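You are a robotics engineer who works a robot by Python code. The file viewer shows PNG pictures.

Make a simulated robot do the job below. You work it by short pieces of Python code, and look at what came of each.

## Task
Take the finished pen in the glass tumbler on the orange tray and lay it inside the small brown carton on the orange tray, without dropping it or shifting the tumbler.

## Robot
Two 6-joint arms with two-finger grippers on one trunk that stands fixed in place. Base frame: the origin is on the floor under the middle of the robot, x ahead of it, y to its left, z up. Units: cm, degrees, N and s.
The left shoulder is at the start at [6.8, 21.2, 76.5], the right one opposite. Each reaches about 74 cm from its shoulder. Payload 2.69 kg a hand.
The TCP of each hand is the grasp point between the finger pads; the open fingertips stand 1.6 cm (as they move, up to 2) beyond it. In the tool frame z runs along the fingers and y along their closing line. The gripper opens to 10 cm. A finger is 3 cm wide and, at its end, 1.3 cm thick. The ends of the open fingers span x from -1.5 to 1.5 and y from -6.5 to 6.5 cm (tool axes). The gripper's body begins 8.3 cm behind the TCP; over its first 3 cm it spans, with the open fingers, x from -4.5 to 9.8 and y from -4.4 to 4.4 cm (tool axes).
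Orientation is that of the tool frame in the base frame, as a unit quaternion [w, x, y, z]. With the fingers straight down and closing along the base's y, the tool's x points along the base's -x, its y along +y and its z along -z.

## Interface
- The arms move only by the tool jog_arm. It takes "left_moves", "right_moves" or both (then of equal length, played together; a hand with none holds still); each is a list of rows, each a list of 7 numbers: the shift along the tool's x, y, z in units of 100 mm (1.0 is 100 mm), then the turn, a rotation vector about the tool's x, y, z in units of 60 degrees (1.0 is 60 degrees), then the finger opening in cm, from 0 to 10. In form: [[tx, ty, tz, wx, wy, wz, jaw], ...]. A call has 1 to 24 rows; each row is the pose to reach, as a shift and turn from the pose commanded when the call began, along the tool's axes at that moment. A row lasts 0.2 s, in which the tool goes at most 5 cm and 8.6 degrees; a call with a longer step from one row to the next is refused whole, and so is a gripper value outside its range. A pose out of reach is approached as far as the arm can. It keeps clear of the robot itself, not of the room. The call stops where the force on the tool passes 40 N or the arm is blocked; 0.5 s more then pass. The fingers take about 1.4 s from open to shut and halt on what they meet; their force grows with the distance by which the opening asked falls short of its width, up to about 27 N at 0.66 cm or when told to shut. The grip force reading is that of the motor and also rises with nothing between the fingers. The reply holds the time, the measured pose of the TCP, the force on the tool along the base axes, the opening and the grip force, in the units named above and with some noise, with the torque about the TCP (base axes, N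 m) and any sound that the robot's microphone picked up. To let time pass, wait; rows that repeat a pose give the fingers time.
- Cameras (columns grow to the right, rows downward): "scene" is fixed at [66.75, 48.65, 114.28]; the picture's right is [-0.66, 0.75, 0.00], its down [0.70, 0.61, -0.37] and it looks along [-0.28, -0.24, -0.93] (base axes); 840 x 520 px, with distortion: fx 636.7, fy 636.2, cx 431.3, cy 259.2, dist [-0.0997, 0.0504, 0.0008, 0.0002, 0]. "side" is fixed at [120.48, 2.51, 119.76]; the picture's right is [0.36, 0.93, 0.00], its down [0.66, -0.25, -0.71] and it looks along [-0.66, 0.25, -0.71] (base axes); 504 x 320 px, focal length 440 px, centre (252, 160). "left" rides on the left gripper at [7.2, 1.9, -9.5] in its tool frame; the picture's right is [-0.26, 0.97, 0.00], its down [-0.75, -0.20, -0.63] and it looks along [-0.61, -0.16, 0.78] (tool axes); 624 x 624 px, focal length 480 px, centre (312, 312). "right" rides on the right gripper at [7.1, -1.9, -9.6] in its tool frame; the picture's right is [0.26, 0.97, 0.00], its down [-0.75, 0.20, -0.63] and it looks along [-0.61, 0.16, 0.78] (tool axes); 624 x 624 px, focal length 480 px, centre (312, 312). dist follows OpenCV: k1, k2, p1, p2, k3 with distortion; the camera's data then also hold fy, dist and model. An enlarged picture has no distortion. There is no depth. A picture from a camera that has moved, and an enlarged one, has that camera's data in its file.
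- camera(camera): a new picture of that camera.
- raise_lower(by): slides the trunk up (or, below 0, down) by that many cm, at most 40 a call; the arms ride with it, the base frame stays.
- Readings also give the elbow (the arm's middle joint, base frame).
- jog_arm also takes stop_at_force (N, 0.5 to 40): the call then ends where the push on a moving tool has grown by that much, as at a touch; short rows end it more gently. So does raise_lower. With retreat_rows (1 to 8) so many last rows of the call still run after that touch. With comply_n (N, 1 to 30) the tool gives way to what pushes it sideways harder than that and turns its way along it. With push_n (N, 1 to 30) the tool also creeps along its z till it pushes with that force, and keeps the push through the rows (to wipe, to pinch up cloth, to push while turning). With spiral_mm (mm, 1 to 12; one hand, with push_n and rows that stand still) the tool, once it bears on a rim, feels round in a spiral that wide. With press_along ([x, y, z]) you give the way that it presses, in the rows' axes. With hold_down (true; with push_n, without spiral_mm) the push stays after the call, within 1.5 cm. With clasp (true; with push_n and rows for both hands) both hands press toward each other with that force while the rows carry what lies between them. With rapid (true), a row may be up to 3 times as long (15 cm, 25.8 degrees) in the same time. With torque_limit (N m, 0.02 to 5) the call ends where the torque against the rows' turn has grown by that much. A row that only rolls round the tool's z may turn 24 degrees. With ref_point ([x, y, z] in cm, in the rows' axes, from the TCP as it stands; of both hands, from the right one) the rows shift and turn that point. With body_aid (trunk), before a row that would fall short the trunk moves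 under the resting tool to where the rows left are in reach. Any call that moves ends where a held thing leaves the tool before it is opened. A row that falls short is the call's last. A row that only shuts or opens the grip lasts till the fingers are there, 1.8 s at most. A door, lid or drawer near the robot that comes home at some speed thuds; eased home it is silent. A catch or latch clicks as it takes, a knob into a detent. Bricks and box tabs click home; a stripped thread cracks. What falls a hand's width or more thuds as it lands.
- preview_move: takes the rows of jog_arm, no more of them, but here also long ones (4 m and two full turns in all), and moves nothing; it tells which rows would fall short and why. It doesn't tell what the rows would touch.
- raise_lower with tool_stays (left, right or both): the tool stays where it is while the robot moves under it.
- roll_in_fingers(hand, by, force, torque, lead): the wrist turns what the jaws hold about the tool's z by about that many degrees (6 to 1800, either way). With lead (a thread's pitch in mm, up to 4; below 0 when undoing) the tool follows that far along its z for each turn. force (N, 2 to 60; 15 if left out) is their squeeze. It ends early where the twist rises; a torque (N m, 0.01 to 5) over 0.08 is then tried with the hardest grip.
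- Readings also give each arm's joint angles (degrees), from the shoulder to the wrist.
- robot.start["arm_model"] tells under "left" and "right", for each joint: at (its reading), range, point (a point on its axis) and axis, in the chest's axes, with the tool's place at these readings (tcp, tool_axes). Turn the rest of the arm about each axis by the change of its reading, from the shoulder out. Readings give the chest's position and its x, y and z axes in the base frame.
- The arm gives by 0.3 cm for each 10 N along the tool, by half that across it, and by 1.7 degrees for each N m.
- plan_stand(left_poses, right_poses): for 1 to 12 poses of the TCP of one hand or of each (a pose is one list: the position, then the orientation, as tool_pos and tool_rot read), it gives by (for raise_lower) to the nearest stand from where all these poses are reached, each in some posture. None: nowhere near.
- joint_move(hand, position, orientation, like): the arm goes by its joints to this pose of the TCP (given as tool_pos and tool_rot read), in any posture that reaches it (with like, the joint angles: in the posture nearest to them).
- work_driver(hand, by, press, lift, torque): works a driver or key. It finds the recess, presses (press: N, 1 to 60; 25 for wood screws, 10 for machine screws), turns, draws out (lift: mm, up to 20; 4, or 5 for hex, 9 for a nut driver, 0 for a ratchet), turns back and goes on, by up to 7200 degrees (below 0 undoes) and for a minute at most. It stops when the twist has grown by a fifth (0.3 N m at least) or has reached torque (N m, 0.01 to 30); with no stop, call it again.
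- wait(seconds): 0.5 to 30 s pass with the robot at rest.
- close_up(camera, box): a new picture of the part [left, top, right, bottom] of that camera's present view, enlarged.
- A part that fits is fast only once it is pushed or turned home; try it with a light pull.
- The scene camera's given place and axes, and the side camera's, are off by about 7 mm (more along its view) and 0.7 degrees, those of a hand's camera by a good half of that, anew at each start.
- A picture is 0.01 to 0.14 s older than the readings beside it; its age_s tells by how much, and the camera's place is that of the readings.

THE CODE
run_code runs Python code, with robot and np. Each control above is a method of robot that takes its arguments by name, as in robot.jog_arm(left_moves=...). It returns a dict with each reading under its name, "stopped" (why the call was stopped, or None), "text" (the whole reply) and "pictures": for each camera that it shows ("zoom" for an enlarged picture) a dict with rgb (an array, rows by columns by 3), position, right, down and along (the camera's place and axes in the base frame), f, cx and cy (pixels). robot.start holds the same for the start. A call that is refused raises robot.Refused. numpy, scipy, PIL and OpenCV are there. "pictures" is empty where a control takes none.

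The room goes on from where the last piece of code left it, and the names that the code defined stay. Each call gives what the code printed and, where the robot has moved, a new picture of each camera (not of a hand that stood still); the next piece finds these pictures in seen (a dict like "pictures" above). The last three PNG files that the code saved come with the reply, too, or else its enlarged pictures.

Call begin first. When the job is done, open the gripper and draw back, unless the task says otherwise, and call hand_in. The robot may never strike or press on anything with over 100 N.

Request:
begin()

```text
The code runs in /workdir/runs/start0.
t: 0.0
left_tool_pos: [29.46, 37.72, 57.31]
left_tool_rot: [0.001, -0.001, 1.0, 0.0]
left_ft_force: [0.4, -0.2, 0.0]
left_ft_torque: [0.01, -0.01, -0.01]
left_gripper_width: 10.0
left_grasp_force: 0.1
left_joint angles: [-6.1, 101.1, 0.0, 115.3, -82.4, 79.8, -156.5]
left_elbow: [9.29, 49.49, 81.65]
right_tool_pos: [50.76, 9.1, 62.71]
right_tool_rot: [0.0, 0.0, 1.0, 0.0]
right_ft_force: [0.6, -0.8, -0.4]
right_ft_torque: [-0.01, 0.0, -0.01]
right_gripper_width: 9.98
right_grasp_force: 0.1
right_joint angles: [89.1, -9.5, 0.0, 31.8, -163.9, 112.3, -146.0]
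right_elbow: [34.42, -7.36, 76.97]
trunk travel left (down, up): [-32.3, 61.7]
chest position: [0.0, 0.1, 76.5]
chest axes: [[1.0, -0.0002, -0.0001], [0.0002, 1.0, -0.0002], [0.0001, 0.0002, 1.0]]
at 0 s; pictures: scene, right, left, side
```

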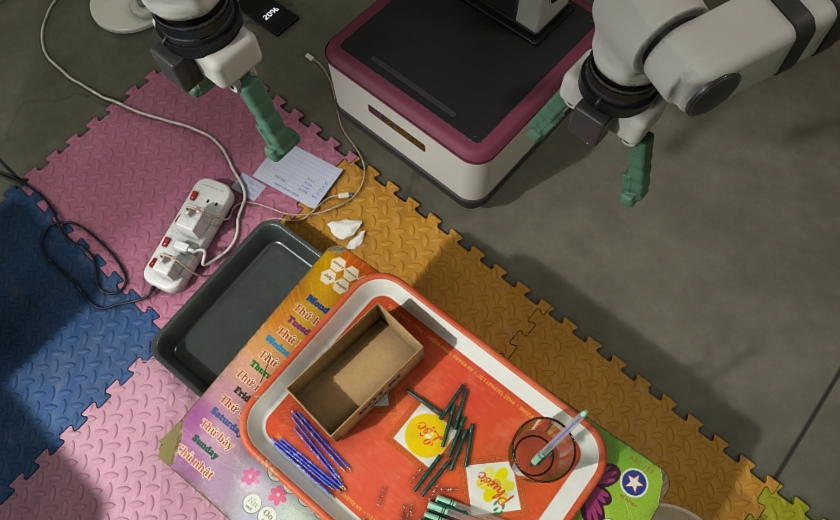

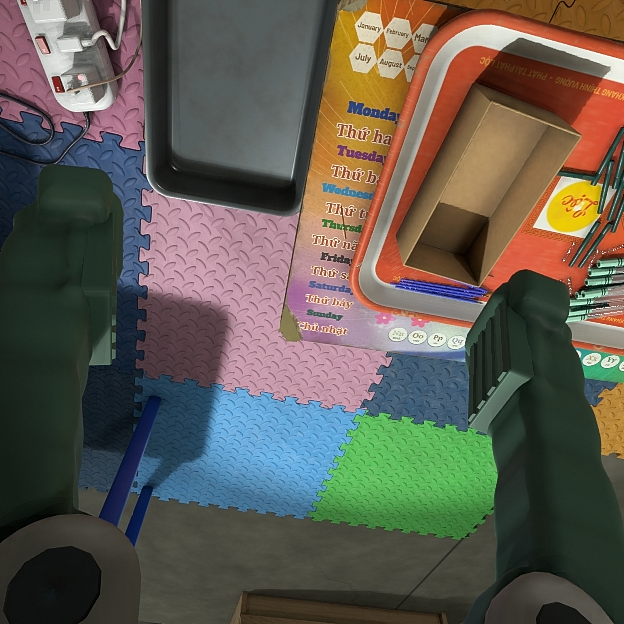

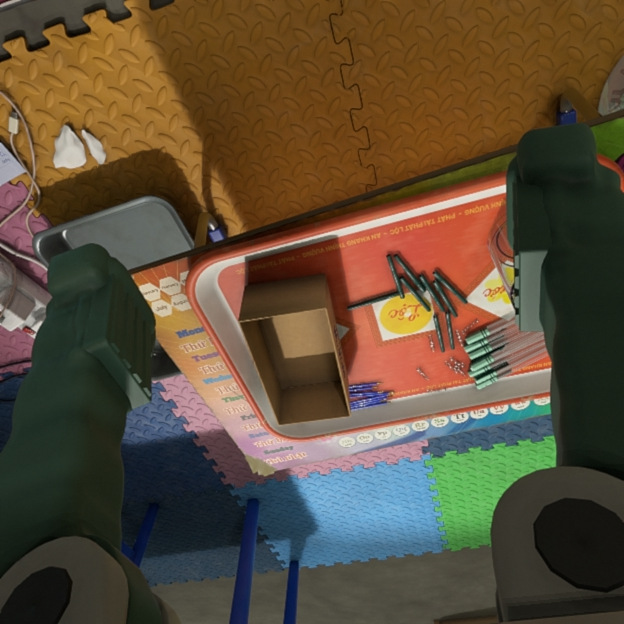

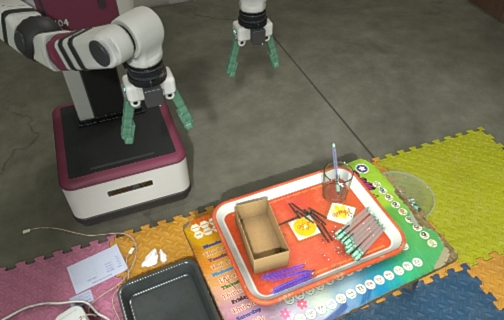

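```python
import json
for k,v in robot.start.items():
    if k not in ('pictures','text'): print(k, v)
for k,p in robot.start['pictures'].items():
    print(k,{a:b for a,b in p.items() if a!='rgb'})
z1=robot.close_up(camera='scene',box=[480,380,640,510])
z2=robot.close_up(camera='side',box=[300,130,380,215])
z3=robot.close_up(camera='scene',box=[260,280,460,460])
print({a:b for a,b in z1['pictures']['zoom'].items() if a!='rgb'}, z1['pictures']['zoom']['rgb'].shape)
```

```text
stopped None
t 0.0
left_tool_pos [29.46, 37.72, 57.31]
left_tool_rot [0.001, -0.001, 1.0, 0.0]
left_ft_force [0.4, -0.2, 0.0]
left_ft_torque [0.01, -0.01, -0.01]
left_gripper_width 10.0
left_grasp_force 0.1
left_joint angles [-6.1, 101.1, 0.0, 115.3, -82.4, 79.8, -156.5]
left_elbow [9.29, 49.49, 81.65]
right_tool_pos [50.76, 9.1, 62.71]
right_tool_rot [0.0, 0.0, 1.0, 0.0]
right_ft_force [0.6, -0.8, -0.4]
right_ft_torque [-0.01, 0.0, -0.01]
right_gripper_width 9.98
right_grasp_force 0.1
right_joint angles [89.1, -9.5, 0.0, 31.8, -163.9, 112.3, -146.0]
right_elbow [34.42, -7.36, 76.97]
trunk travel left (down, up) [-32.3, 61.7]
chest position [0.0, 0.1, 76.5]
chest axes [[1.0, -0.0002, -0.0001], [0.0002, 1.0, -0.0002], [0.0001, 0.0002, 1.0]]
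arm_model {'left': {'at': [-6.14, 101.13, 0.0, 115.32, -82.39, 79.84, -156.53], 'range': [[-66.0, 170.0], [-23.0, 147.0], [0.0, 0.0], [2.0, 144.0], [-164.0, 164.0], [-115.0, 115.0], [-172.0, 172.0]], 'point': [[6.99, 14.78, 0.01], [6.79, 21.2, 0.02], [6.69, 29.67, 1.69], [9.2, 49.51, 5.32], [17.15, 49.04, 4.36], [29.35, 37.56, 1.55], [29.36, 37.57, -3.95]], 'axis': [[0.0, -0.9553, -0.2957], [0.9943, 0.0316, -0.102], [0.0, 0.0, 0.0], [-0.1062, 0.1916, -0.9757], [-0.9036, 0.391, 0.1751], [0.3973, 0.9177, 0.0013], [-0.0017, -0.0006, 1.0]], 'slides': [False, False, False, False, False, False, False], 'tcp': [29.38, 37.58, -18.95], 'tool_axes': [[-1.0, -0.001, -0.0017], [-0.001, 1.0, 0.0006], [0.0017, 0.0006, -1.0]]}, 'right': {'at': [89.11, -9.49, 0.0, 31.85, -163.87, 112.33, -146.0], 'range': [[-66.0, 170.0], [-23.0, 147.0], [0.0, 0.0], [2.0, 144.0], [-164.0, 164.0], [-115.0, 115.0], [-172.0, 172.0]], 'point': [[6.99, -14.82, 0.0], [8.89, -20.69, 1.79], [16.6, -17.02, 0.53], [34.63, -7.66, 0.23], [41.67, -3.84, 0.65], [50.77, 9.15, 6.73], [50.77, 9.15, 1.23]], 'axis': [[0.0, -0.9554, 0.2953], [-0.0154, -0.2953, -0.9553], [0.0, 0.0, 0.0], [0.4489, -0.8557, 0.2573], [0.767, 0.5167, 0.3803], [-0.5586, 0.8294, -0.0003], [0.0005, 0.0, -1.0]], 'slides': [False, False, False, False, False, False, False], 'tcp': [50.78, 9.15, -13.77], 'tool_axes': [[-1.0, 0.0008, -0.0005], [0.0008, 1.0, 0.0], [0.0005, 0.0, -1.0]]}}
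scene {'position': array([ 66.75,  48.65, 114.28]), 'right': array([-0.6562,  0.7546,  0.    ]), 'down': array([ 0.7003,  0.6091, -0.3723]), 'along': array([-0.2809, -0.2443, -0.9281]), 'f': 636.7, 'cx': 431.3, 'cy': 259.2, 'fy': 636.2, 'dist': array([-0.0997,  0.0504,  0.0008,  0.0002,  0.    ]), 'model': 'radial', 'age_s': 0.032}
right {'position': array([43.71,  7.28, 72.23]), 'right': array([-0.2565,  0.9665, -0.0014]), 'down': array([0.751 , 0.2002, 0.6293]), 'along': array([ 0.6084,  0.1604, -0.7772]), 'f': 480.5, 'cx': 312.0, 'cy': 312.0, 'age_s': 0.018}
left {'position': array([22.23, 39.42, 67.12]), 'right': array([2.562e-01, 9.666e-01, 4.000e-04]), 'down': array([ 0.7503, -0.1991,  0.6303]), 'along': array([ 0.6094, -0.1612, -0.7763]), 'f': 480.5, 'cx': 312.0, 'cy': 312.0, 'age_s': 0.043}
side {'position': array([120.48,   2.51, 119.76]), 'right': array([0.3601, 0.9329, 0.    ]), 'down': array([ 0.6596, -0.2545, -0.7072]), 'along': array([-0.6598,  0.2546, -0.707 ]), 'f': 439.6, 'cx': 252.0, 'cy': 160.0, 'age_s': 0.035}
{'position': array([ 66.75,  48.65, 114.28]), 'right': array([-0.6562,  0.7546,  0.    ]), 'down': array([ 0.7003,  0.6091, -0.3723]), 'along': array([-0.2809, -0.2443, -0.9281]), 'f': 2443.5, 'cx': -83.6, 'cy': -465.8, 'age_s': 0.032} (519, 840, 3)
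at 0 s; pictures: 002_zoom.png, 003_zoom.png, 004_zoom.png
```

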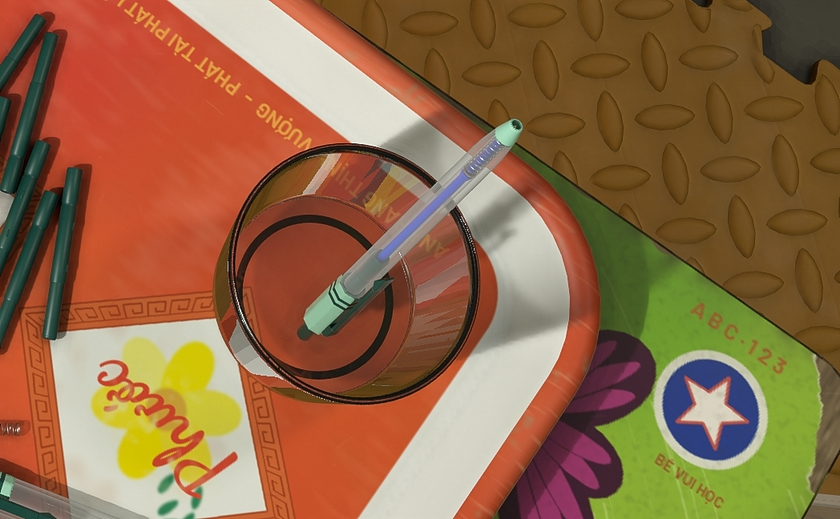

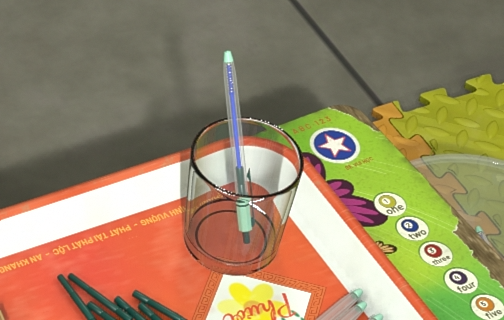

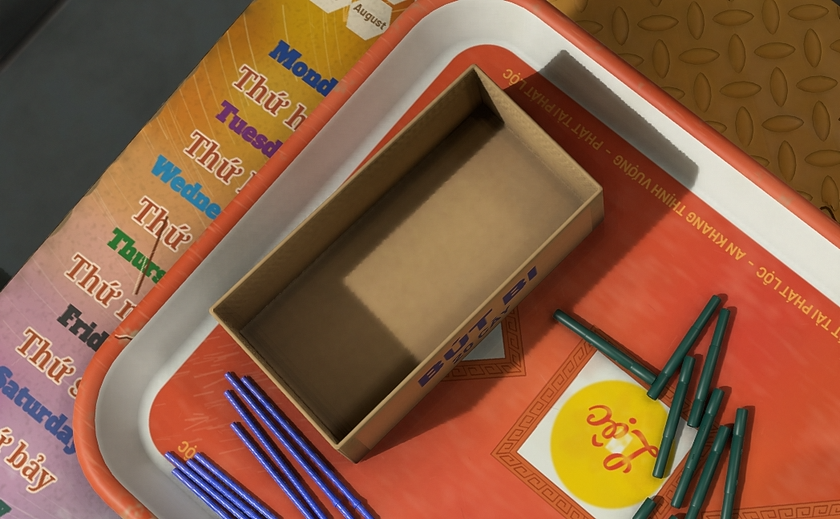

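```python
from scipy.spatial.transform import Rotation as Rot
import cv2
from PIL import Image
def ray(p,uv):
    u,v=uv
    x=(u-p['cx'])/p['f']; y=(v-p['cy'])/p.get('fy',p['f'])
    if 'dist' in p:
        x,y=cv2.undistortPoints(np.array([[[x,y]]],float),np.eye(3),np.array(p['dist']))[0,0]
    d=np.array(p['along'])+x*np.array(p['right'])+y*np.array(p['down'])
    return np.array(p['position'],float),d/np.linalg.norm(d)
def tri(*obs):
    A=np.zeros((3,3));b=np.zeros(3);rs=[ray(p,uv) for p,uv in obs]
    for o,d in rs:
        M=np.eye(3)-np.outer(d,d);A+=M;b+=M@o
    X=np.linalg.solve(A,b)
    return X,[round(float(np.linalg.norm(np.cross(X-o,d))),2) for o,d in rs]
def onz(p,uv,z):
    o,d=ray(p,uv);return o+d*(z-o[2])/d[2]
def proj(p,X):
    r=np.array(X)-p['position'];a=r@p['along']
    return np.array([p['cx']+p['f']*(r@p['right'])/a,p['cy']+p.get('fy',p['f'])*(r@p['down'])/a])
np.set_printoptions(precision=2,suppress=True)
Z1=z1['pictures']['zoom'];Z2=z2['pictures']['zoom'];Z3=z3['pictures']['zoom']
print('tip',tri((Z1,(516,125)),(Z2,(228,52))))
print('bot',tri((Z1,(303,336)),(Z2,(247,243))))
print('rim c',tri((Z1,(354,274)),(Z2,(247,158))))
print('base c',tri((Z1,(315,296)),(Z2,(232,230))))
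S=robot.start['pictures']
for a,b in [((474,66),(235,203)),((603,188),(268,197)),((338,447),(288,250)),((211,311),(254,259))]:
    print(tri((Z3,a),(S['side'],b)))
Z4=robot.close_up(camera='side',box=[215,185,315,285])['pictures']['zoom']
Z5=robot.close_up(camera='left',box=[220,260,390,430])['pictures']['zoom']
Z6=robot.close_up(camera='right',box=[385,75,600,295])['pictures']['zoom']
```

```text
tip (array([46.2 , 55.22, 37.74]), [0.08, 0.08])
bot (array([53.4 , 54.97, 24.36]), [0.13, 0.13])
rim c (array([52.01, 54.45, 32.52]), [0.14, 0.14])
base c (array([52.07, 54.41, 24.64]), [0.18, 0.18])
(array([50.91, 25.03, 30.63]), [0.44, 0.44])
(array([51.43, 33.88, 30.05]), [0.16, 0.16])
(array([68.15, 32.41, 29.29]), [0.39, 0.39])
(array([67.68, 23.71, 29.58]), [0.33, 0.33])
at 0 s; pictures: 005_zoom.png, 006_zoom.png, 007_zoom.png
```

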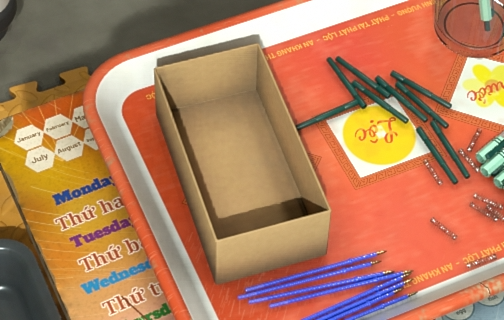

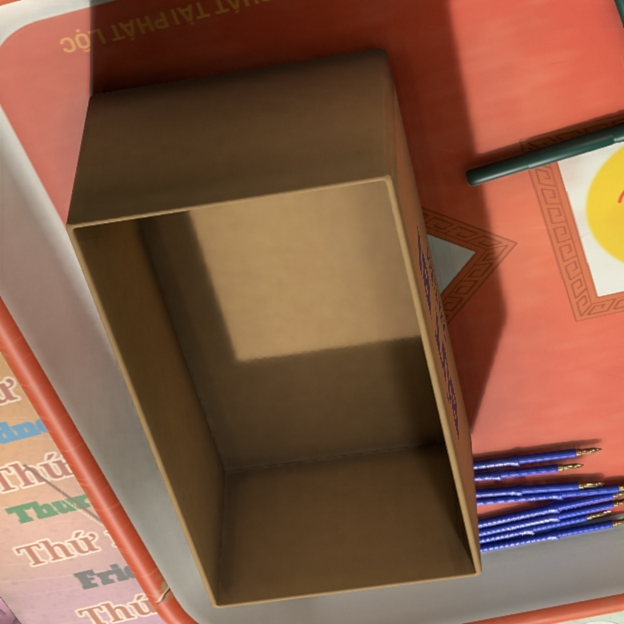

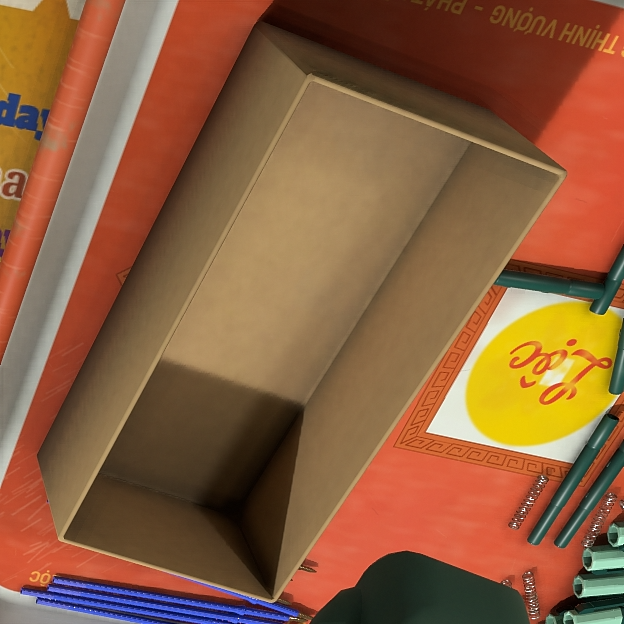

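```python
C={}
C['A']=[(Z3,(474,66)),(Z4,(155,68)),(Z5,(69,226)),(Z6,(309,74))]
C['B']=[(Z3,(603,188)),(Z4,(259,43)),(Z5,(390,177)),(Z6,(566,172))]
C['C']=[(Z3,(338,447)),(Z4,(330,210)),(Z5,(481,573)),(Z6,(275,603))]
C['D']=[(Z3,(211,311)),(Z4,(216,240)),(Z5,(217,606)),(Z6,(59,541))]
for k,v in C.items():
    print(k,tri(*v),tri(*v[2:]))
print('Abot',tri((Z5,(91,95)),(Z6,(259,22))))
print('Bbot',tri((Z5,(386,48)),(Z6,(487,108))))
print('Dbot',tri((Z4,(216,283)),(Z6,(38,456))))
print('Cbot',tri((Z4,(326,255)),(Z3,(356,462))))
```

```text
A (array([50.94, 24.63, 29.78]), [0.51, 0.14, 0.48, 0.17]) (array([50.81, 24.41, 30.17]), [0.25, 0.25])
B (array([51.5 , 33.57, 29.83]), [0.39, 0.11, 0.42, 0.2]) (array([51.38, 33.34, 30.19]), [0.24, 0.24])
C (array([68.49, 32.42, 29.94]), [0.42, 0.25, 0.35, 0.35]) (array([68.35, 32.28, 30.24]), [0.3, 0.3])
D (array([67.93, 23.51, 29.92]), [0.54, 0.27, 0.38, 0.34]) (array([67.87, 23.36, 30.16]), [0.31, 0.31])
Abot (array([50.74, 24.45, 24.23]), [0.32, 0.32])
Bbot (array([51.36, 33.34, 24.04]), [0.2, 0.2])
Dbot (array([68.02, 23.37, 24.25]), [0.17, 0.17])
Cbot (array([68.33, 32.55, 23.03]), [0.19, 0.19])
at 0 s; pictures: none, as the robot has not moved
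```

```python
def q2R(q): return Rot.from_quat([q[1],q[2],q[3],q[0]]).as_matrix()
def R2q(R):
    x,y,z,w=Rot.from_matrix(R).as_quat();return [float(w),float(x),float(y),float(z)]
def unit(v): v=np.array(v,float);return v/np.linalg.norm(v)
tip=np.array([46.2,55.22,37.74]);bot=np.array([53.4,54.97,24.36]);d=unit(bot-tip)
def graspR(z,d):
    z=unit(z);x=-unit(d-(d@z)*z);y=np.cross(z,x);return np.column_stack([x,y,z])
cax=unit([17.0,-1.05,0])
def placeR(theta):
    t=np.radians(theta);z=np.cos(t)*cax+np.sin(t)*np.array([0,0,-1.]);return graspR(z,cax)
def pose(p,R): return [float(a) for a in p]+R2q(R)
for zt in [(0,0.88,-0.47),(-0.1,0.9,-0.4),(-0.2,0.9,-0.38),(0,0.94,-0.33),(-0.3,0.9,-0.3)]:
    Rg=graspR(zt,d);th=np.degrees(np.arccos(Rg[:,2]@d))
    G=tip+3*d-1.0*Rg[:,2]
    Rp=placeR(th);Pp=np.array([55.4,28.7,26.2])
    poses=[pose(G-8*Rg[:,2],Rg),pose(G,Rg),pose(G+[0,0,12],Rg),pose(Pp+[0,0,15],Rp),pose(Pp,Rp)]
    r=robot.plan_stand(left_poses=poses)
    print(zt,round(th,1),r['text'])
```

```text
(0, 0.88, -0.47) 66.4 by: -20.0
(-0.1, 0.9, -0.4) 73.0 by: -10.0
(-0.2, 0.9, -0.38) 77.0 by: None
(0, 0.94, -0.33) 74.0 by: -10.0
(-0.3, 0.9, -0.3) 83.8 by: None
at 0 s; pictures: scene, side
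```

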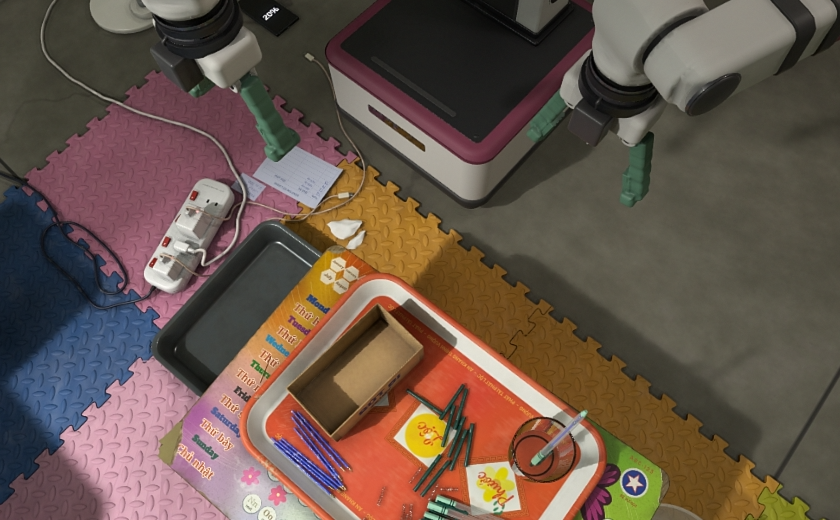

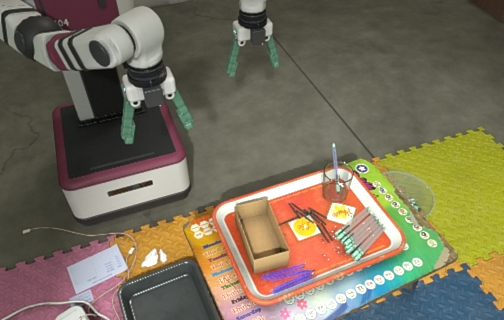

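```python
from scipy.optimize import least_squares
AM=robot.start['arm_model']
def fk(hand,q,chest):
    m=AM[hand];T=np.eye(4);pts=[]
    for i in range(7):
        p=np.array(m['point'][i]);a=np.array(m['axis'][i])
        pts.append((T@np.append(p,1))[:3]+chest)
        if np.linalg.norm(a)<.5: continue
        R=Rot.from_rotvec(unit(a)*np.radians(q[i]-m['at'][i])).as_matrix()
        M=np.eye(4);M[:3,:3]=R;M[:3,3]=p-R@p;T=T@M
    P=(T@np.append(m['tcp'],1))[:3]+chest
    return P,T[:3,:3]@np.array(m['tool_axes']).T,pts
idx=[0,1,3,4,5,6]
def ik(hand,P,R,chest,q0):
    rng=np.array(AM[hand]['range'])[idx]
    def f(x):
        q=np.zeros(7);q[idx]=x;p,r,_=fk(hand,q,chest)
        return np.concatenate([p-P,20*Rot.from_matrix(r@R.T).as_rotvec()])
    s=least_squares(f,np.clip(np.array(q0,float)[idx],rng[:,0]+.01,rng[:,1]-.01),bounds=(rng[:,0],rng[:,1]))
    q=np.zeros(7);q[idx]=s.x;return q,np.linalg.norm(s.fun)
def allik(hand,P,R,chest,n=25):
    rng=np.array(AM[hand]['range']);out=[];g=np.random.default_rng(0)
    for i in range(n):
        q,e=ik(hand,P,R,chest,g.uniform(rng[:,0],rng[:,1]))
        if e<0.05 and not any(np.abs(q-o).max()<2 for o in out): out.append(q)
    return out
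Rg=graspR((-0.05,0.91,-0.41),d);th=np.degrees(np.arccos(Rg[:,2]@d));print(th)
G=tip+3*d-1.0*Rg[:,2];Rp=placeR(th);Pp=np.array([55.4,28.7,26.2])
for dz in (-12,-20):
    ch=np.array([0,0.1,76.5+dz]);print('dz',dz)
    for nm,P,R in [('pre',G-8*Rg[:,2],Rg),('g',G,Rg),('lift',G+[0,0,12],Rg),('over',Pp+[0,0,15],Rp),('place',Pp,Rp)]:
        for q in allik('left',P,R,ch,14):
            pts=fk('left',q,ch)[2];print(nm,q.round(0),'elbow',pts[3],'wrist',pts[5])
```

```text
71.18308175426526
dz -12
pre [ 31.  26.   0.  86. 136. 110. 100.] elbow [24.8 32.2 44. ] wrist [49.1  28.3  47.19]
pre [ 32.  14.   0.  63. -51. -98. -62.] elbow [25.75 26.52 42.6 ] wrist [49.1  28.31 47.2 ]
g [ 30.  34.   0.  72. 146.  97. 108.] elbow [24.04 35.84 45.71] wrist [48.7  35.59 43.91]
g [ 32.  22.   0.  52. -45. -86. -56.] elbow [25.38 30.3  43.55] wrist [48.7  35.59 43.92]
lift [ 35.  44.   0.  88. 151. 113.  94.] elbow [25.04 39.2  49.88] wrist [48.7  35.59 55.91]
lift [  36.   28.    0.   70.  -41. -101.  -74.] elbow [26.97 32.74 46.25] wrist [48.7  35.59 55.92]
over [  41.   19.    0.   95.   21. -115.   11.] elbow [29.01 27.97 46.05] wrist [48.81 29.11 60.61]
place [ 31.  12.   0.  76.  12. -87.   3.] elbow [24.88 25.46 41.72] wrist [48.8  29.11 45.61]
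dz -20
pre [  37.   18.    0.   74.  -51. -106.  -75.] elbow [27.7  27.76 36.64] wrist [49.1  28.31 47.2 ]
g [ 32.  40.   0.  84. 150. 108.  99.] elbow [24.44 38.21 40.16] wrist [48.7  35.59 43.91]
g [ 34.  26.   0.  66. -42. -97. -69.] elbow [26.08 31.97 36.96] wrist [48.7  35.59 43.92]
lift [  43.   33.    0.   75.  -39. -108.  -84.] elbow [29.33 33.98 41.9 ] wrist [48.69 35.59 55.92]
place [  34.   15.    0.   89.   16. -103.    6.] elbow [26.62 26.74 35.37] wrist [48.8  29.11 45.61]
at 0 s; pictures: none, as the robot has not moved
```

```python
last=robot.start
def upd(r):
    global last
    last=r;return r
def cur(hand='left'):
    return np.array(last[hand+'_tool_pos'],float),q2R(last[hand+'_tool_rot'])
def rows_to(P,R,jaw,hand='left',step=2.5,ang=5,nmin=1):
    p0,R0=cur(hand);dp=R0.T@(np.array(P)-p0);rv=Rot.from_matrix(R0.T@R).as_rotvec()
    n=max(nmin,int(np.ceil(max(np.linalg.norm(dp)/step,np.degrees(np.linalg.norm(rv))/ang))))
    return [list(map(float,np.concatenate([dp*k/n/10,np.degrees(rv)*k/n/60,[jaw]]))) for k in range(1,n+1)]
def show(r,hand='left'):
    print('t',r['t'],'stopped',r['stopped'],'pos',r[hand+'_tool_pos'],'rot',r[hand+'_tool_rot'],'F',r[hand+'_ft_force'],'w',r[hand+'_gripper_width'],'gf',r[hand+'_grasp_force'],'q',r[hand+'_joint angles'])
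def go(P,R,jaw,hand='left',step=2.5,ang=5,nmin=1,**kw):
    rows=rows_to(P,R,jaw,hand,step,ang,nmin)
    r=upd(robot.jog_arm(**{hand+'_moves':rows},**kw));show(r,hand);return r
pr,Rr=cur('right')
print(robot.preview_move(right_moves=rows_to([42,-14,62.7],Rr,10,'right'))['text'])
r=go([42,-14,62.7],Rr,10,'right',step=3)
print(r['text'])
```

```text
right hand would fall short: row 1, 2, 3, 4, 5, 6, 7, 8, 9, 10 (row 1: joint 4, 5 at its end (1 is at the shoulder); short by 2.1 cm and 0.0 degrees; the last pose is in reach with the trunk moved by 45.0 cm; with body_aid the robot looks for a place from which the rows are in reach)
t 0.7 stopped None pos [50.66, 8.53, 62.79] rot [-0.002, 0.001, 1.0, 0.003] F [0.1, 0.3, 0.5] w 9.98 gf 0.1 q [86.6, -9.0, 0.0, 36.8, -164.1, 115.3, -146.1]
t: 0.7
left_tool_pos: [29.45, 37.75, 57.29]
left_tool_rot: [0.001, -0.001, 1.0, 0.0]
left_ft_force: [0.0, 0.0, -0.2]
left_ft_torque: [-0.03, -0.03, 0.03]
left_gripper_width: 10.0
left_grasp_force: 0.2
left_joint angles: [-6.0, 101.0, 0.0, 115.3, -82.5, 80.0, -156.6]
left_elbow: [9.18, 49.54, 81.83]
right_tool_pos: [50.66, 8.53, 62.79]
right_tool_rot: [-0.002, 0.001, 1.0, 0.003]
right_ft_force: [0.1, 0.3, 0.5]
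right_ft_torque: [-0.02, 0.03, -0.01]
right_gripper_width: 9.98
right_grasp_force: 0.1
right_joint angles: [86.6, -9.0, 0.0, 36.8, -164.1, 115.3, -146.1]
right_elbow: [34.69, -8.45, 75.49]
right hand out of reach, approached as far as the arm can: row 1 (row 1: joint 4, 5 at its end (1 is at the shoulder); short by 2.0 cm and 1.0 degrees)
right joints allow a turn about the tool's z of: [310.0, -20.0]
trunk travel left (down, up): [-32.3, 61.7]
chest position: [0.0, 0.11, 76.5]
chest axes: [[1.0, 0.0, -0.0001], [0.0, 1.0, -0.0004], [0.0001, 0.0004, 1.0]]
at 1 s; pictures: scene, right, side
```

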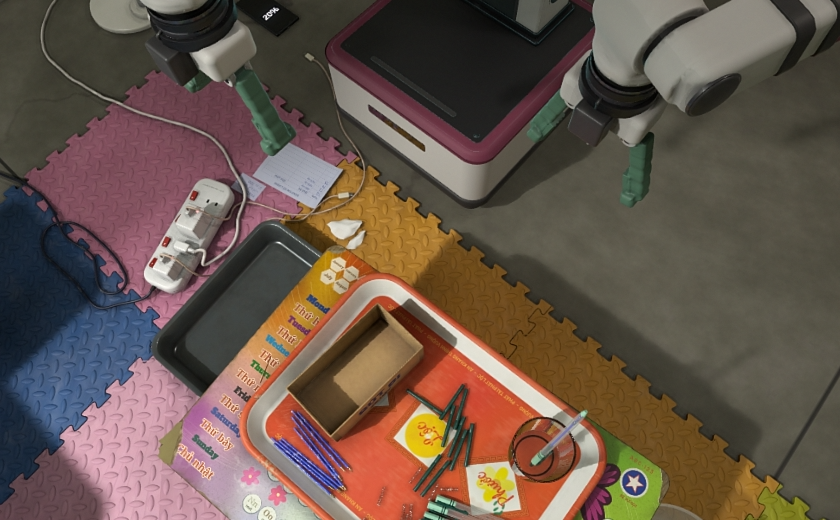

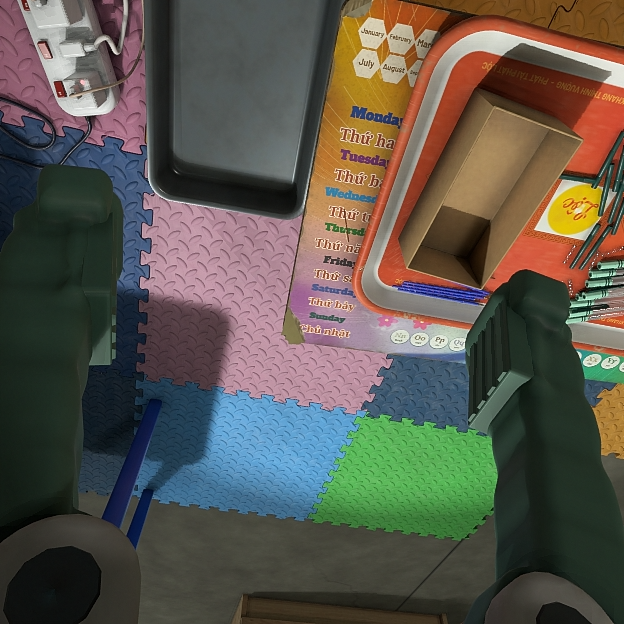

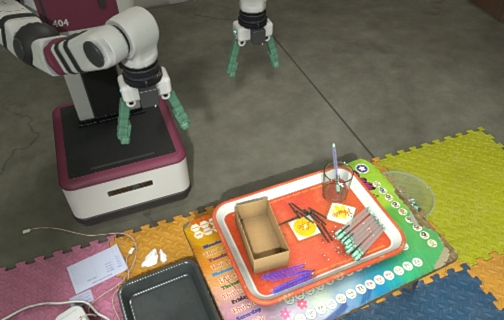

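```python
ch=np.array(last['chest position'])
for q in ([86.6,20,0,36.8,-160,108,-146],[86.6,28,0,36.8,-160,108,-146]):
    P,R,pts=fk('right',q,ch);print(P,R[:,2],pts[3],pts[5])
Ph=G-9*Rg[:,2]+[0,0,11]
print(Ph,allik('left',Ph,Rg,ch,20))
```

```text
[ 63.18 -13.29  70.21] [ 0.25  0.03 -0.97] [ 37.73 -21.65  79.63] [ 58.06 -13.83  90.05]
[ 63.95 -20.64  72.44] [ 0.29 -0.02 -0.96] [ 37.25 -25.44  80.83] [ 58.   -20.27  92.05]
[48.12 46.06 50.2 ] [array([ 30.5 ,  24.02,   0.  ,  86.05, 133.95, 109.54, 100.01]), array([ 32.41,  12.78,   0.  ,  62.41, -52.57, -97.64, -61.12])]
at 1 s; pictures: none, as the robot has not moved
```

```python
q=[80,24,0,42,-158,104,-146]
P,R,pts=fk('right',q,ch);print(P)
r=upd(robot.joint_move(hand='right',position=[float(a) for a in P],orientation=R2q(R),like=q));show(r,'right')
if r['stopped'] is None:
    Ph=G-9*Rg[:,2]+[0,0,12]
    r=upd(robot.joint_move(hand='left',position=[float(a) for a in Ph],orientation=R2q(Rg),like=[32,13,0,62,-52,-98,-61]));show(r);print(r['text'])
```

```text
[ 64.63 -17.46  67.81]
t 2.3 stopped None pos [64.59, -17.61, 67.85] rot [0.148, 0.248, 0.956, 0.055] F [0.3, 0.3, -0.6] w 9.98 gf 0.1 q [80.1, 24.0, 0.0, 42.0, -157.9, 104.0, -145.9]
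t 6.7 stopped None pos [48.18, 46.01, 51.1] rot [-0.284, 0.4, 0.738, 0.463] F [0.1, 0.4, 0.2] w 10.0 gf 0.0 q [32.7, 13.3, 0.0, 64.2, -52.4, -98.6, -62.7]
t: 6.7
left_tool_pos: [48.18, 46.01, 51.1]
left_tool_rot: [-0.284, 0.4, 0.738, 0.463]
left_ft_force: [0.1, 0.4, 0.2]
left_ft_torque: [0.02, 0.01, 0.02]
left_gripper_width: 10.0
left_grasp_force: 0.0
left_joint angles: [32.7, 13.3, 0.0, 64.2, -52.4, -98.6, -62.7]
left_elbow: [25.94, 26.0, 54.38]
right_tool_pos: [64.59, -17.56, 67.81]
right_tool_rot: [0.15, 0.248, 0.956, 0.054]
right_ft_force: [1.4, 0.0, 0.6]
right_ft_torque: [-0.01, 0.01, -0.05]
right_gripper_width: 9.98
right_grasp_force: 0.0
right_joint angles: [80.1, 23.9, 0.0, 41.9, -158.1, 104.0, -145.9]
right_elbow: [37.62, -24.6, 76.78]
trunk travel left (down, up): [-32.3, 61.7]
chest position: [0.0, 0.09, 76.5]
chest axes: [[1.0, 0.0, -0.0002], [0.0, 1.0, -0.0001], [0.0002, 0.0001, 1.0]]
at 7 s; pictures: scene, right, left, side
```

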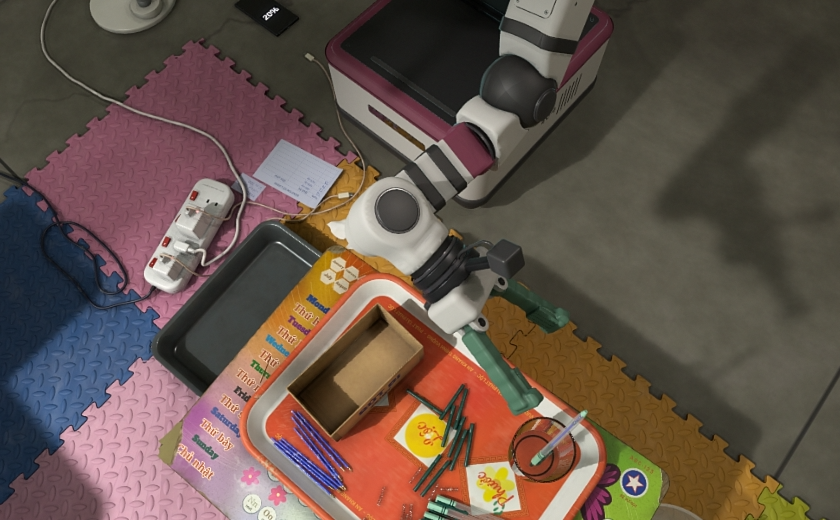

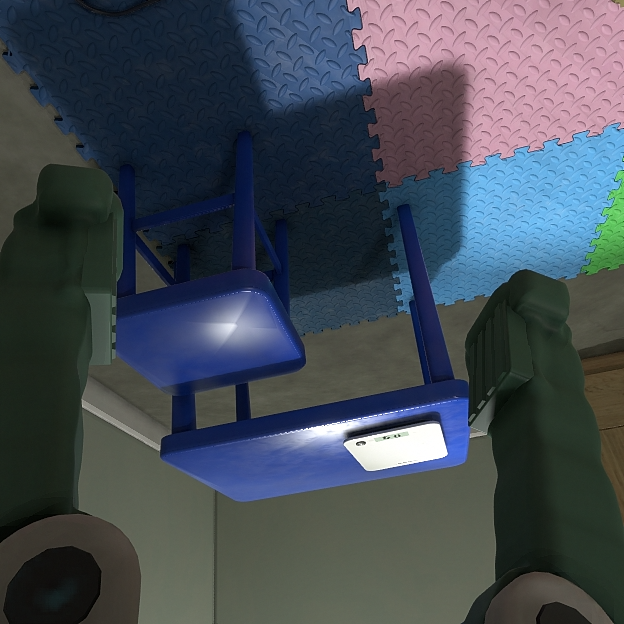

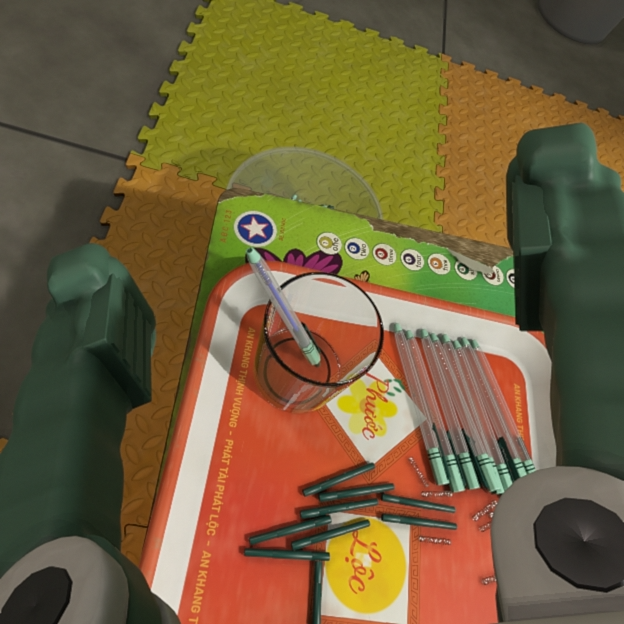

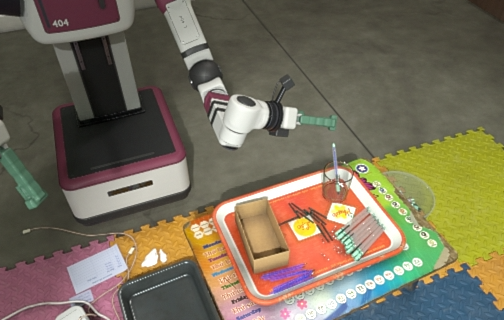

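```python
Rr_=seen['right']
for uv in [(245,133),(127,167),(405,207)]: print(onz(Rr_,uv,1))
La=robot.close_up(camera='left',box=[225,235,405,415])['pictures']['zoom']
print(proj(La,tip),proj(La,bot))
```

```text
[105.34 -31.77   1.  ]
[105.67 -54.52   1.  ]
[132.92  -5.39   1.  ]
[81.75 85.46] [301.48 458.45]
at 7 s; pictures: 020_zoom.png
```

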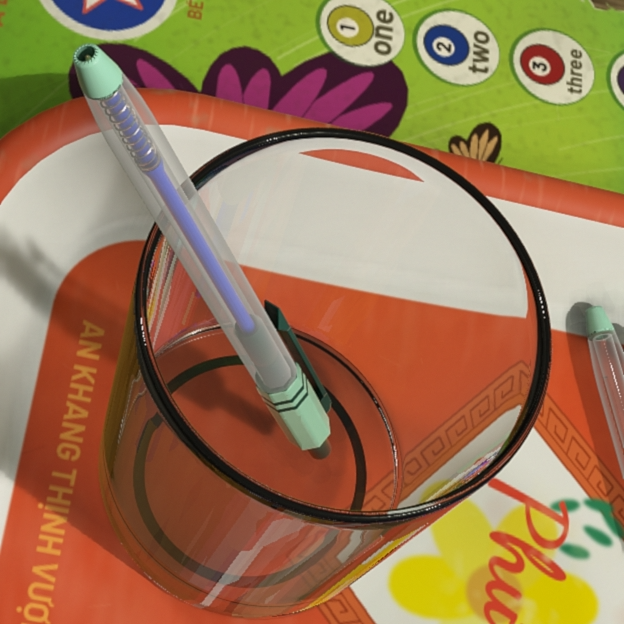

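```python
r=upd(robot.jog_arm(left_moves=[[0,0,0,0,0,0,4.5]]));show(r)
r=upd(robot.raise_lower(by=-10));show(r)
Lf=robot.camera(camera='left')['pictures']['left']
a=proj(Lf,tip);b=proj(Lf,bot);print(a,b)
c=(a+b)/2
Lb=robot.close_up(camera='left',box=[int(c[0]-170),int(c[1]-170),int(c[0]+170),int(c[1]+170)])['pictures']['zoom']
print(proj(Lb,tip),proj(Lb,bot))
```

```text
t 7.9 stopped None pos [48.22, 46.02, 51.13] rot [-0.283, 0.399, 0.74, 0.463] F [0.2, 0.2, -0.5] w 4.49 gf 0.1 q [32.8, 13.3, 0.0, 64.1, -52.3, -98.6, -62.7]
t 9.7 stopped None pos [48.2, 46.03, 41.26] rot [-0.285, 0.399, 0.739, 0.462] F [0.1, 0.2, -0.5] w 4.49 gf 0.0 q [32.8, 13.3, 0.0, 64.1, -52.3, -98.7, -62.7]
[280.88 134.05] [348.53 320.7 ]
[251.19 141.4 ] [375.35 483.96]
at 10 s; pictures: scene, right, left, side, 024_zoom.png
```

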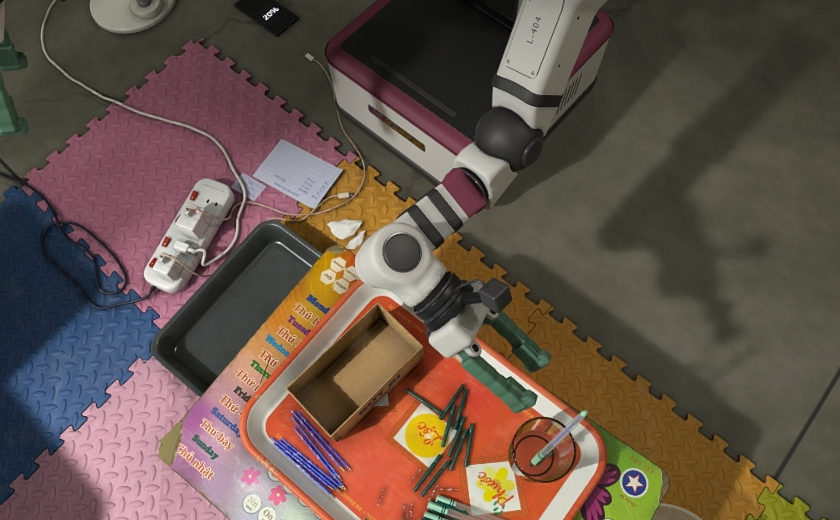

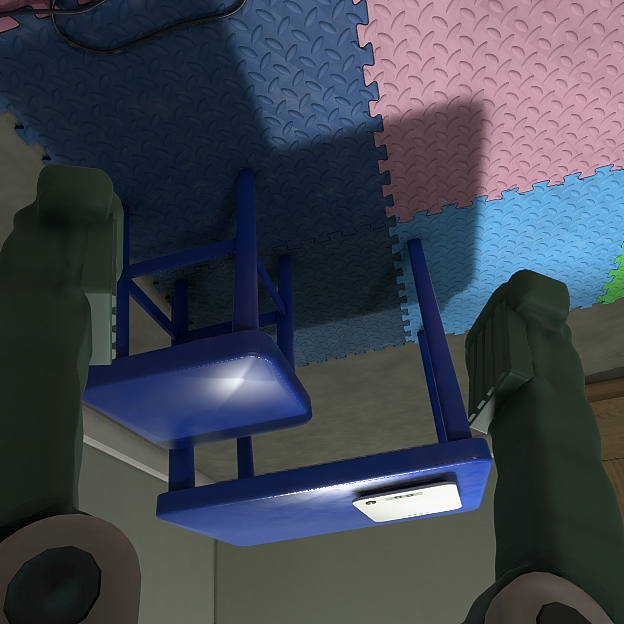

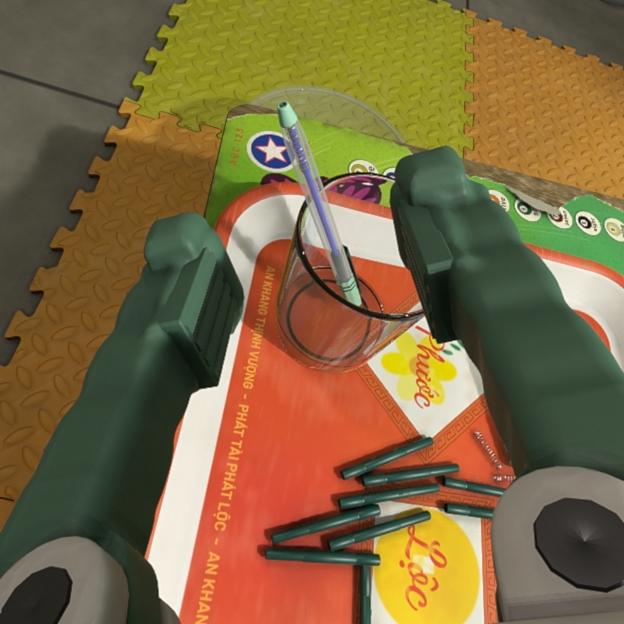

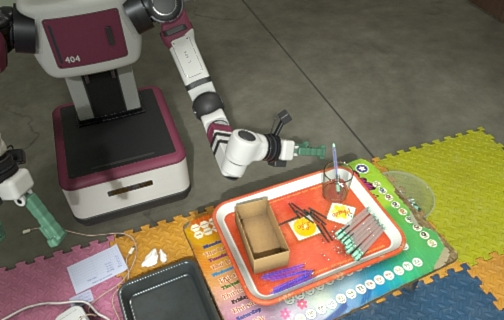

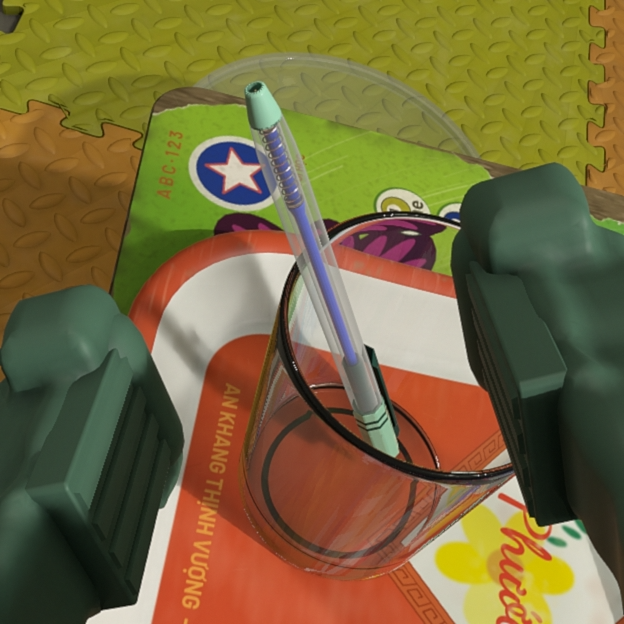

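```python
print('tip LL',tri((La,(87,53)),(Lb,(255,88))))
print('tip all',tri((La,(87,53)),(Lb,(255,88)),(Z1,(516,125)),(Z2,(228,52))))
print('cone base',tri((La,(102,80)),(Lb,(266,116))))
print('band',tri((La,(289,395)),(Lb,(374,420))), tri((La,(289,395)),(Lb,(374,420)),(Z1,(341,295))))
print('bot',tri((La,(320,452)),(Z1,(303,336)),(Z2,(247,243))))
def fitrim(obs):
    def f(x):
        out=[]
        for p,uvs in obs:
            for uv in uvs: out.append(np.linalg.norm(onz(p,uv,x[2])[:2]-x[:2])-x[3])
        return out
    s=least_squares(f,[52,54.4,32.5,3.7]);return s.x,np.abs(s.fun).max()
rimA=[(320,133),(420,160),(510,240),(545,335),(520,425),(440,502),(370,518),(270,490),(180,410),(143,310),(155,230),(230,157)]
rimB=[(410,215),(340,228),(300,265),(284,325),(310,400),(380,458),(460,476)]
print(fitrim([(La,rimA),(Lb,rimB)]))
```

```text
tip LL (array([46.11, 54.62, 39.63]), [0.07, 0.07])
tip all (array([46.26, 55.28, 38.44]), [0.15, 0.54, 0.19, 0.53])
cone base (array([46.44, 54.54, 39.13]), [0.06, 0.06])
band (array([51.86, 54.27, 29.56]), [0.1, 0.1]) (array([52.13, 54.94, 28.29]), [0.14, 0.16, 0.05])
bot (array([53.61, 54.92, 24.79]), [0.18, 0.13, 0.26])
(array([51.83, 53.78, 34.81,  3.82]), np.float64(0.1361074026186948))
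at 10 s; pictures: none, as the robot has not moved
```

```python
views=[robot.start['pictures']['left']]
views.append(robot.camera(camera='left')['pictures']['left'])
p0,R0=cur()
zo=[]
def snap():
    upd(robot.wait(seconds=0.5))
    v=robot.camera(camera='left')['pictures']['left'];views.append(v)
    a=proj(v,[46.2,54.8,39]);b=proj(v,[53.5,54.5,25.5]);c=(a+b)/2;h=int(max(np.abs(a-b).max()/2+45,80))
    box=[max(0,int(c[0]-h)),max(0,int(c[1]-h)),min(624,int(c[0]+h)),min(624,int(c[1]+h))]
    zo.append(robot.close_up(camera='left',box=box)['pictures']['zoom'])
cands=[(p0+[-8,2,3],Rot.from_euler('z',-22,degrees=True).as_matrix()@R0),
       (p0+[0,4,9],Rot.from_euler('zx',[-10,-18],degrees=True).as_matrix()@R0),
       (p0+[3,0,4],R0@Rot.from_euler('z',-28,degrees=True).as_matrix())]
for P,R in cands:
    t=robot.preview_move(left_moves=rows_to(P,R,4.5))['text'];print(t)
    q,e=ik('left',P,R,np.array(last['chest position']),last['left_joint angles']);print(q,e,fk('left',q,np.array(last['chest position']))[2][5])
```

```text
every row is in reach
[  8.    18.51   0.   109.98 -43.51 -92.95 -87.84] 6.878301351260021e-12 [34.21 30.33 52.68]
every row is in reach
[  36.77   30.88    0.     88.25  -19.87 -113.72  -81.73] 2.4743059888518526e-14 [46.02 34.98 64.  ]
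every row is in reach
[ 41.13  14.99   0.    58.   -50.98 -99.92 -36.84] 4.517585264140585e-14 [52.28 27.37 53.68]
at 10 s; pictures: scene, side
```

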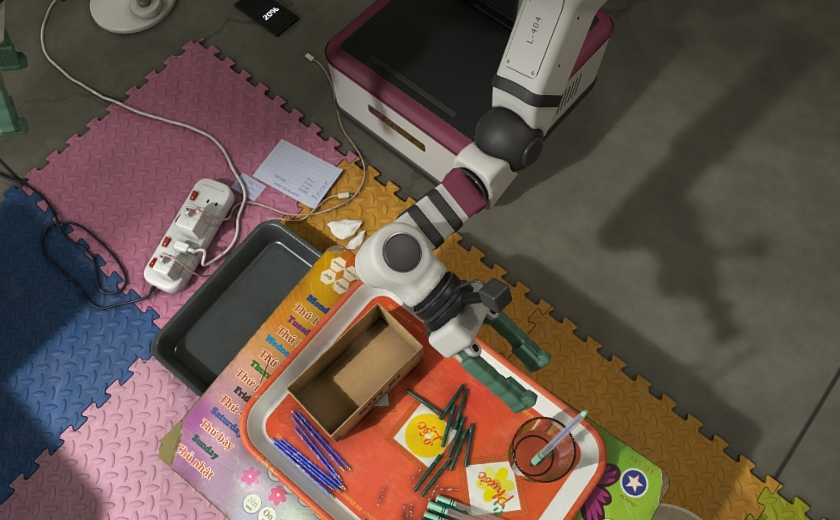

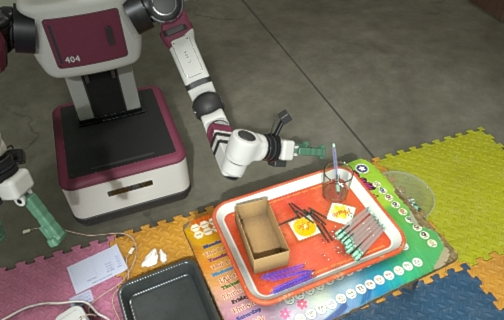

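```python
for P,R in cands:
    r=go(P,R,7)
    if r['stopped']: break
    snap()
Image.fromarray(np.hstack([v['rgb'] for v in views[2:]])).save('views.png')
Image.fromarray(np.hstack([v['rgb'] for v in zo])).save('zooms.png')
print([v['rgb'].shape for v in zo])
```

```text
t 11.2 stopped None pos [40.06, 48.09, 44.14] rot [-0.192, 0.534, 0.647, 0.51] F [-0.3, -0.3, -0.6] w 7.0 gf 0.2 q [7.5, 18.6, 0.0, 110.1, -43.6, -92.4, -87.7]
t 13.0 stopped None pos [48.28, 50.07, 50.34] rot [-0.17, 0.495, 0.769, 0.368] F [0.3, -0.2, -0.4] w 7.0 gf 0.1 q [37.2, 31.0, 0.0, 87.9, -19.6, -113.9, -81.8]
t 15.7 stopped None pos [51.32, 46.0, 45.28] rot [-0.164, 0.209, 0.814, 0.517] F [0.0, -0.1, 0.0] w 7.0 gf 0.0 q [41.1, 15.0, 0.0, 58.2, -50.9, -99.9, -37.0]
[(624, 624, 3), (624, 624, 3), (624, 624, 3)]
at 16 s; pictures: scene, left, side, views.png, zooms.png
```

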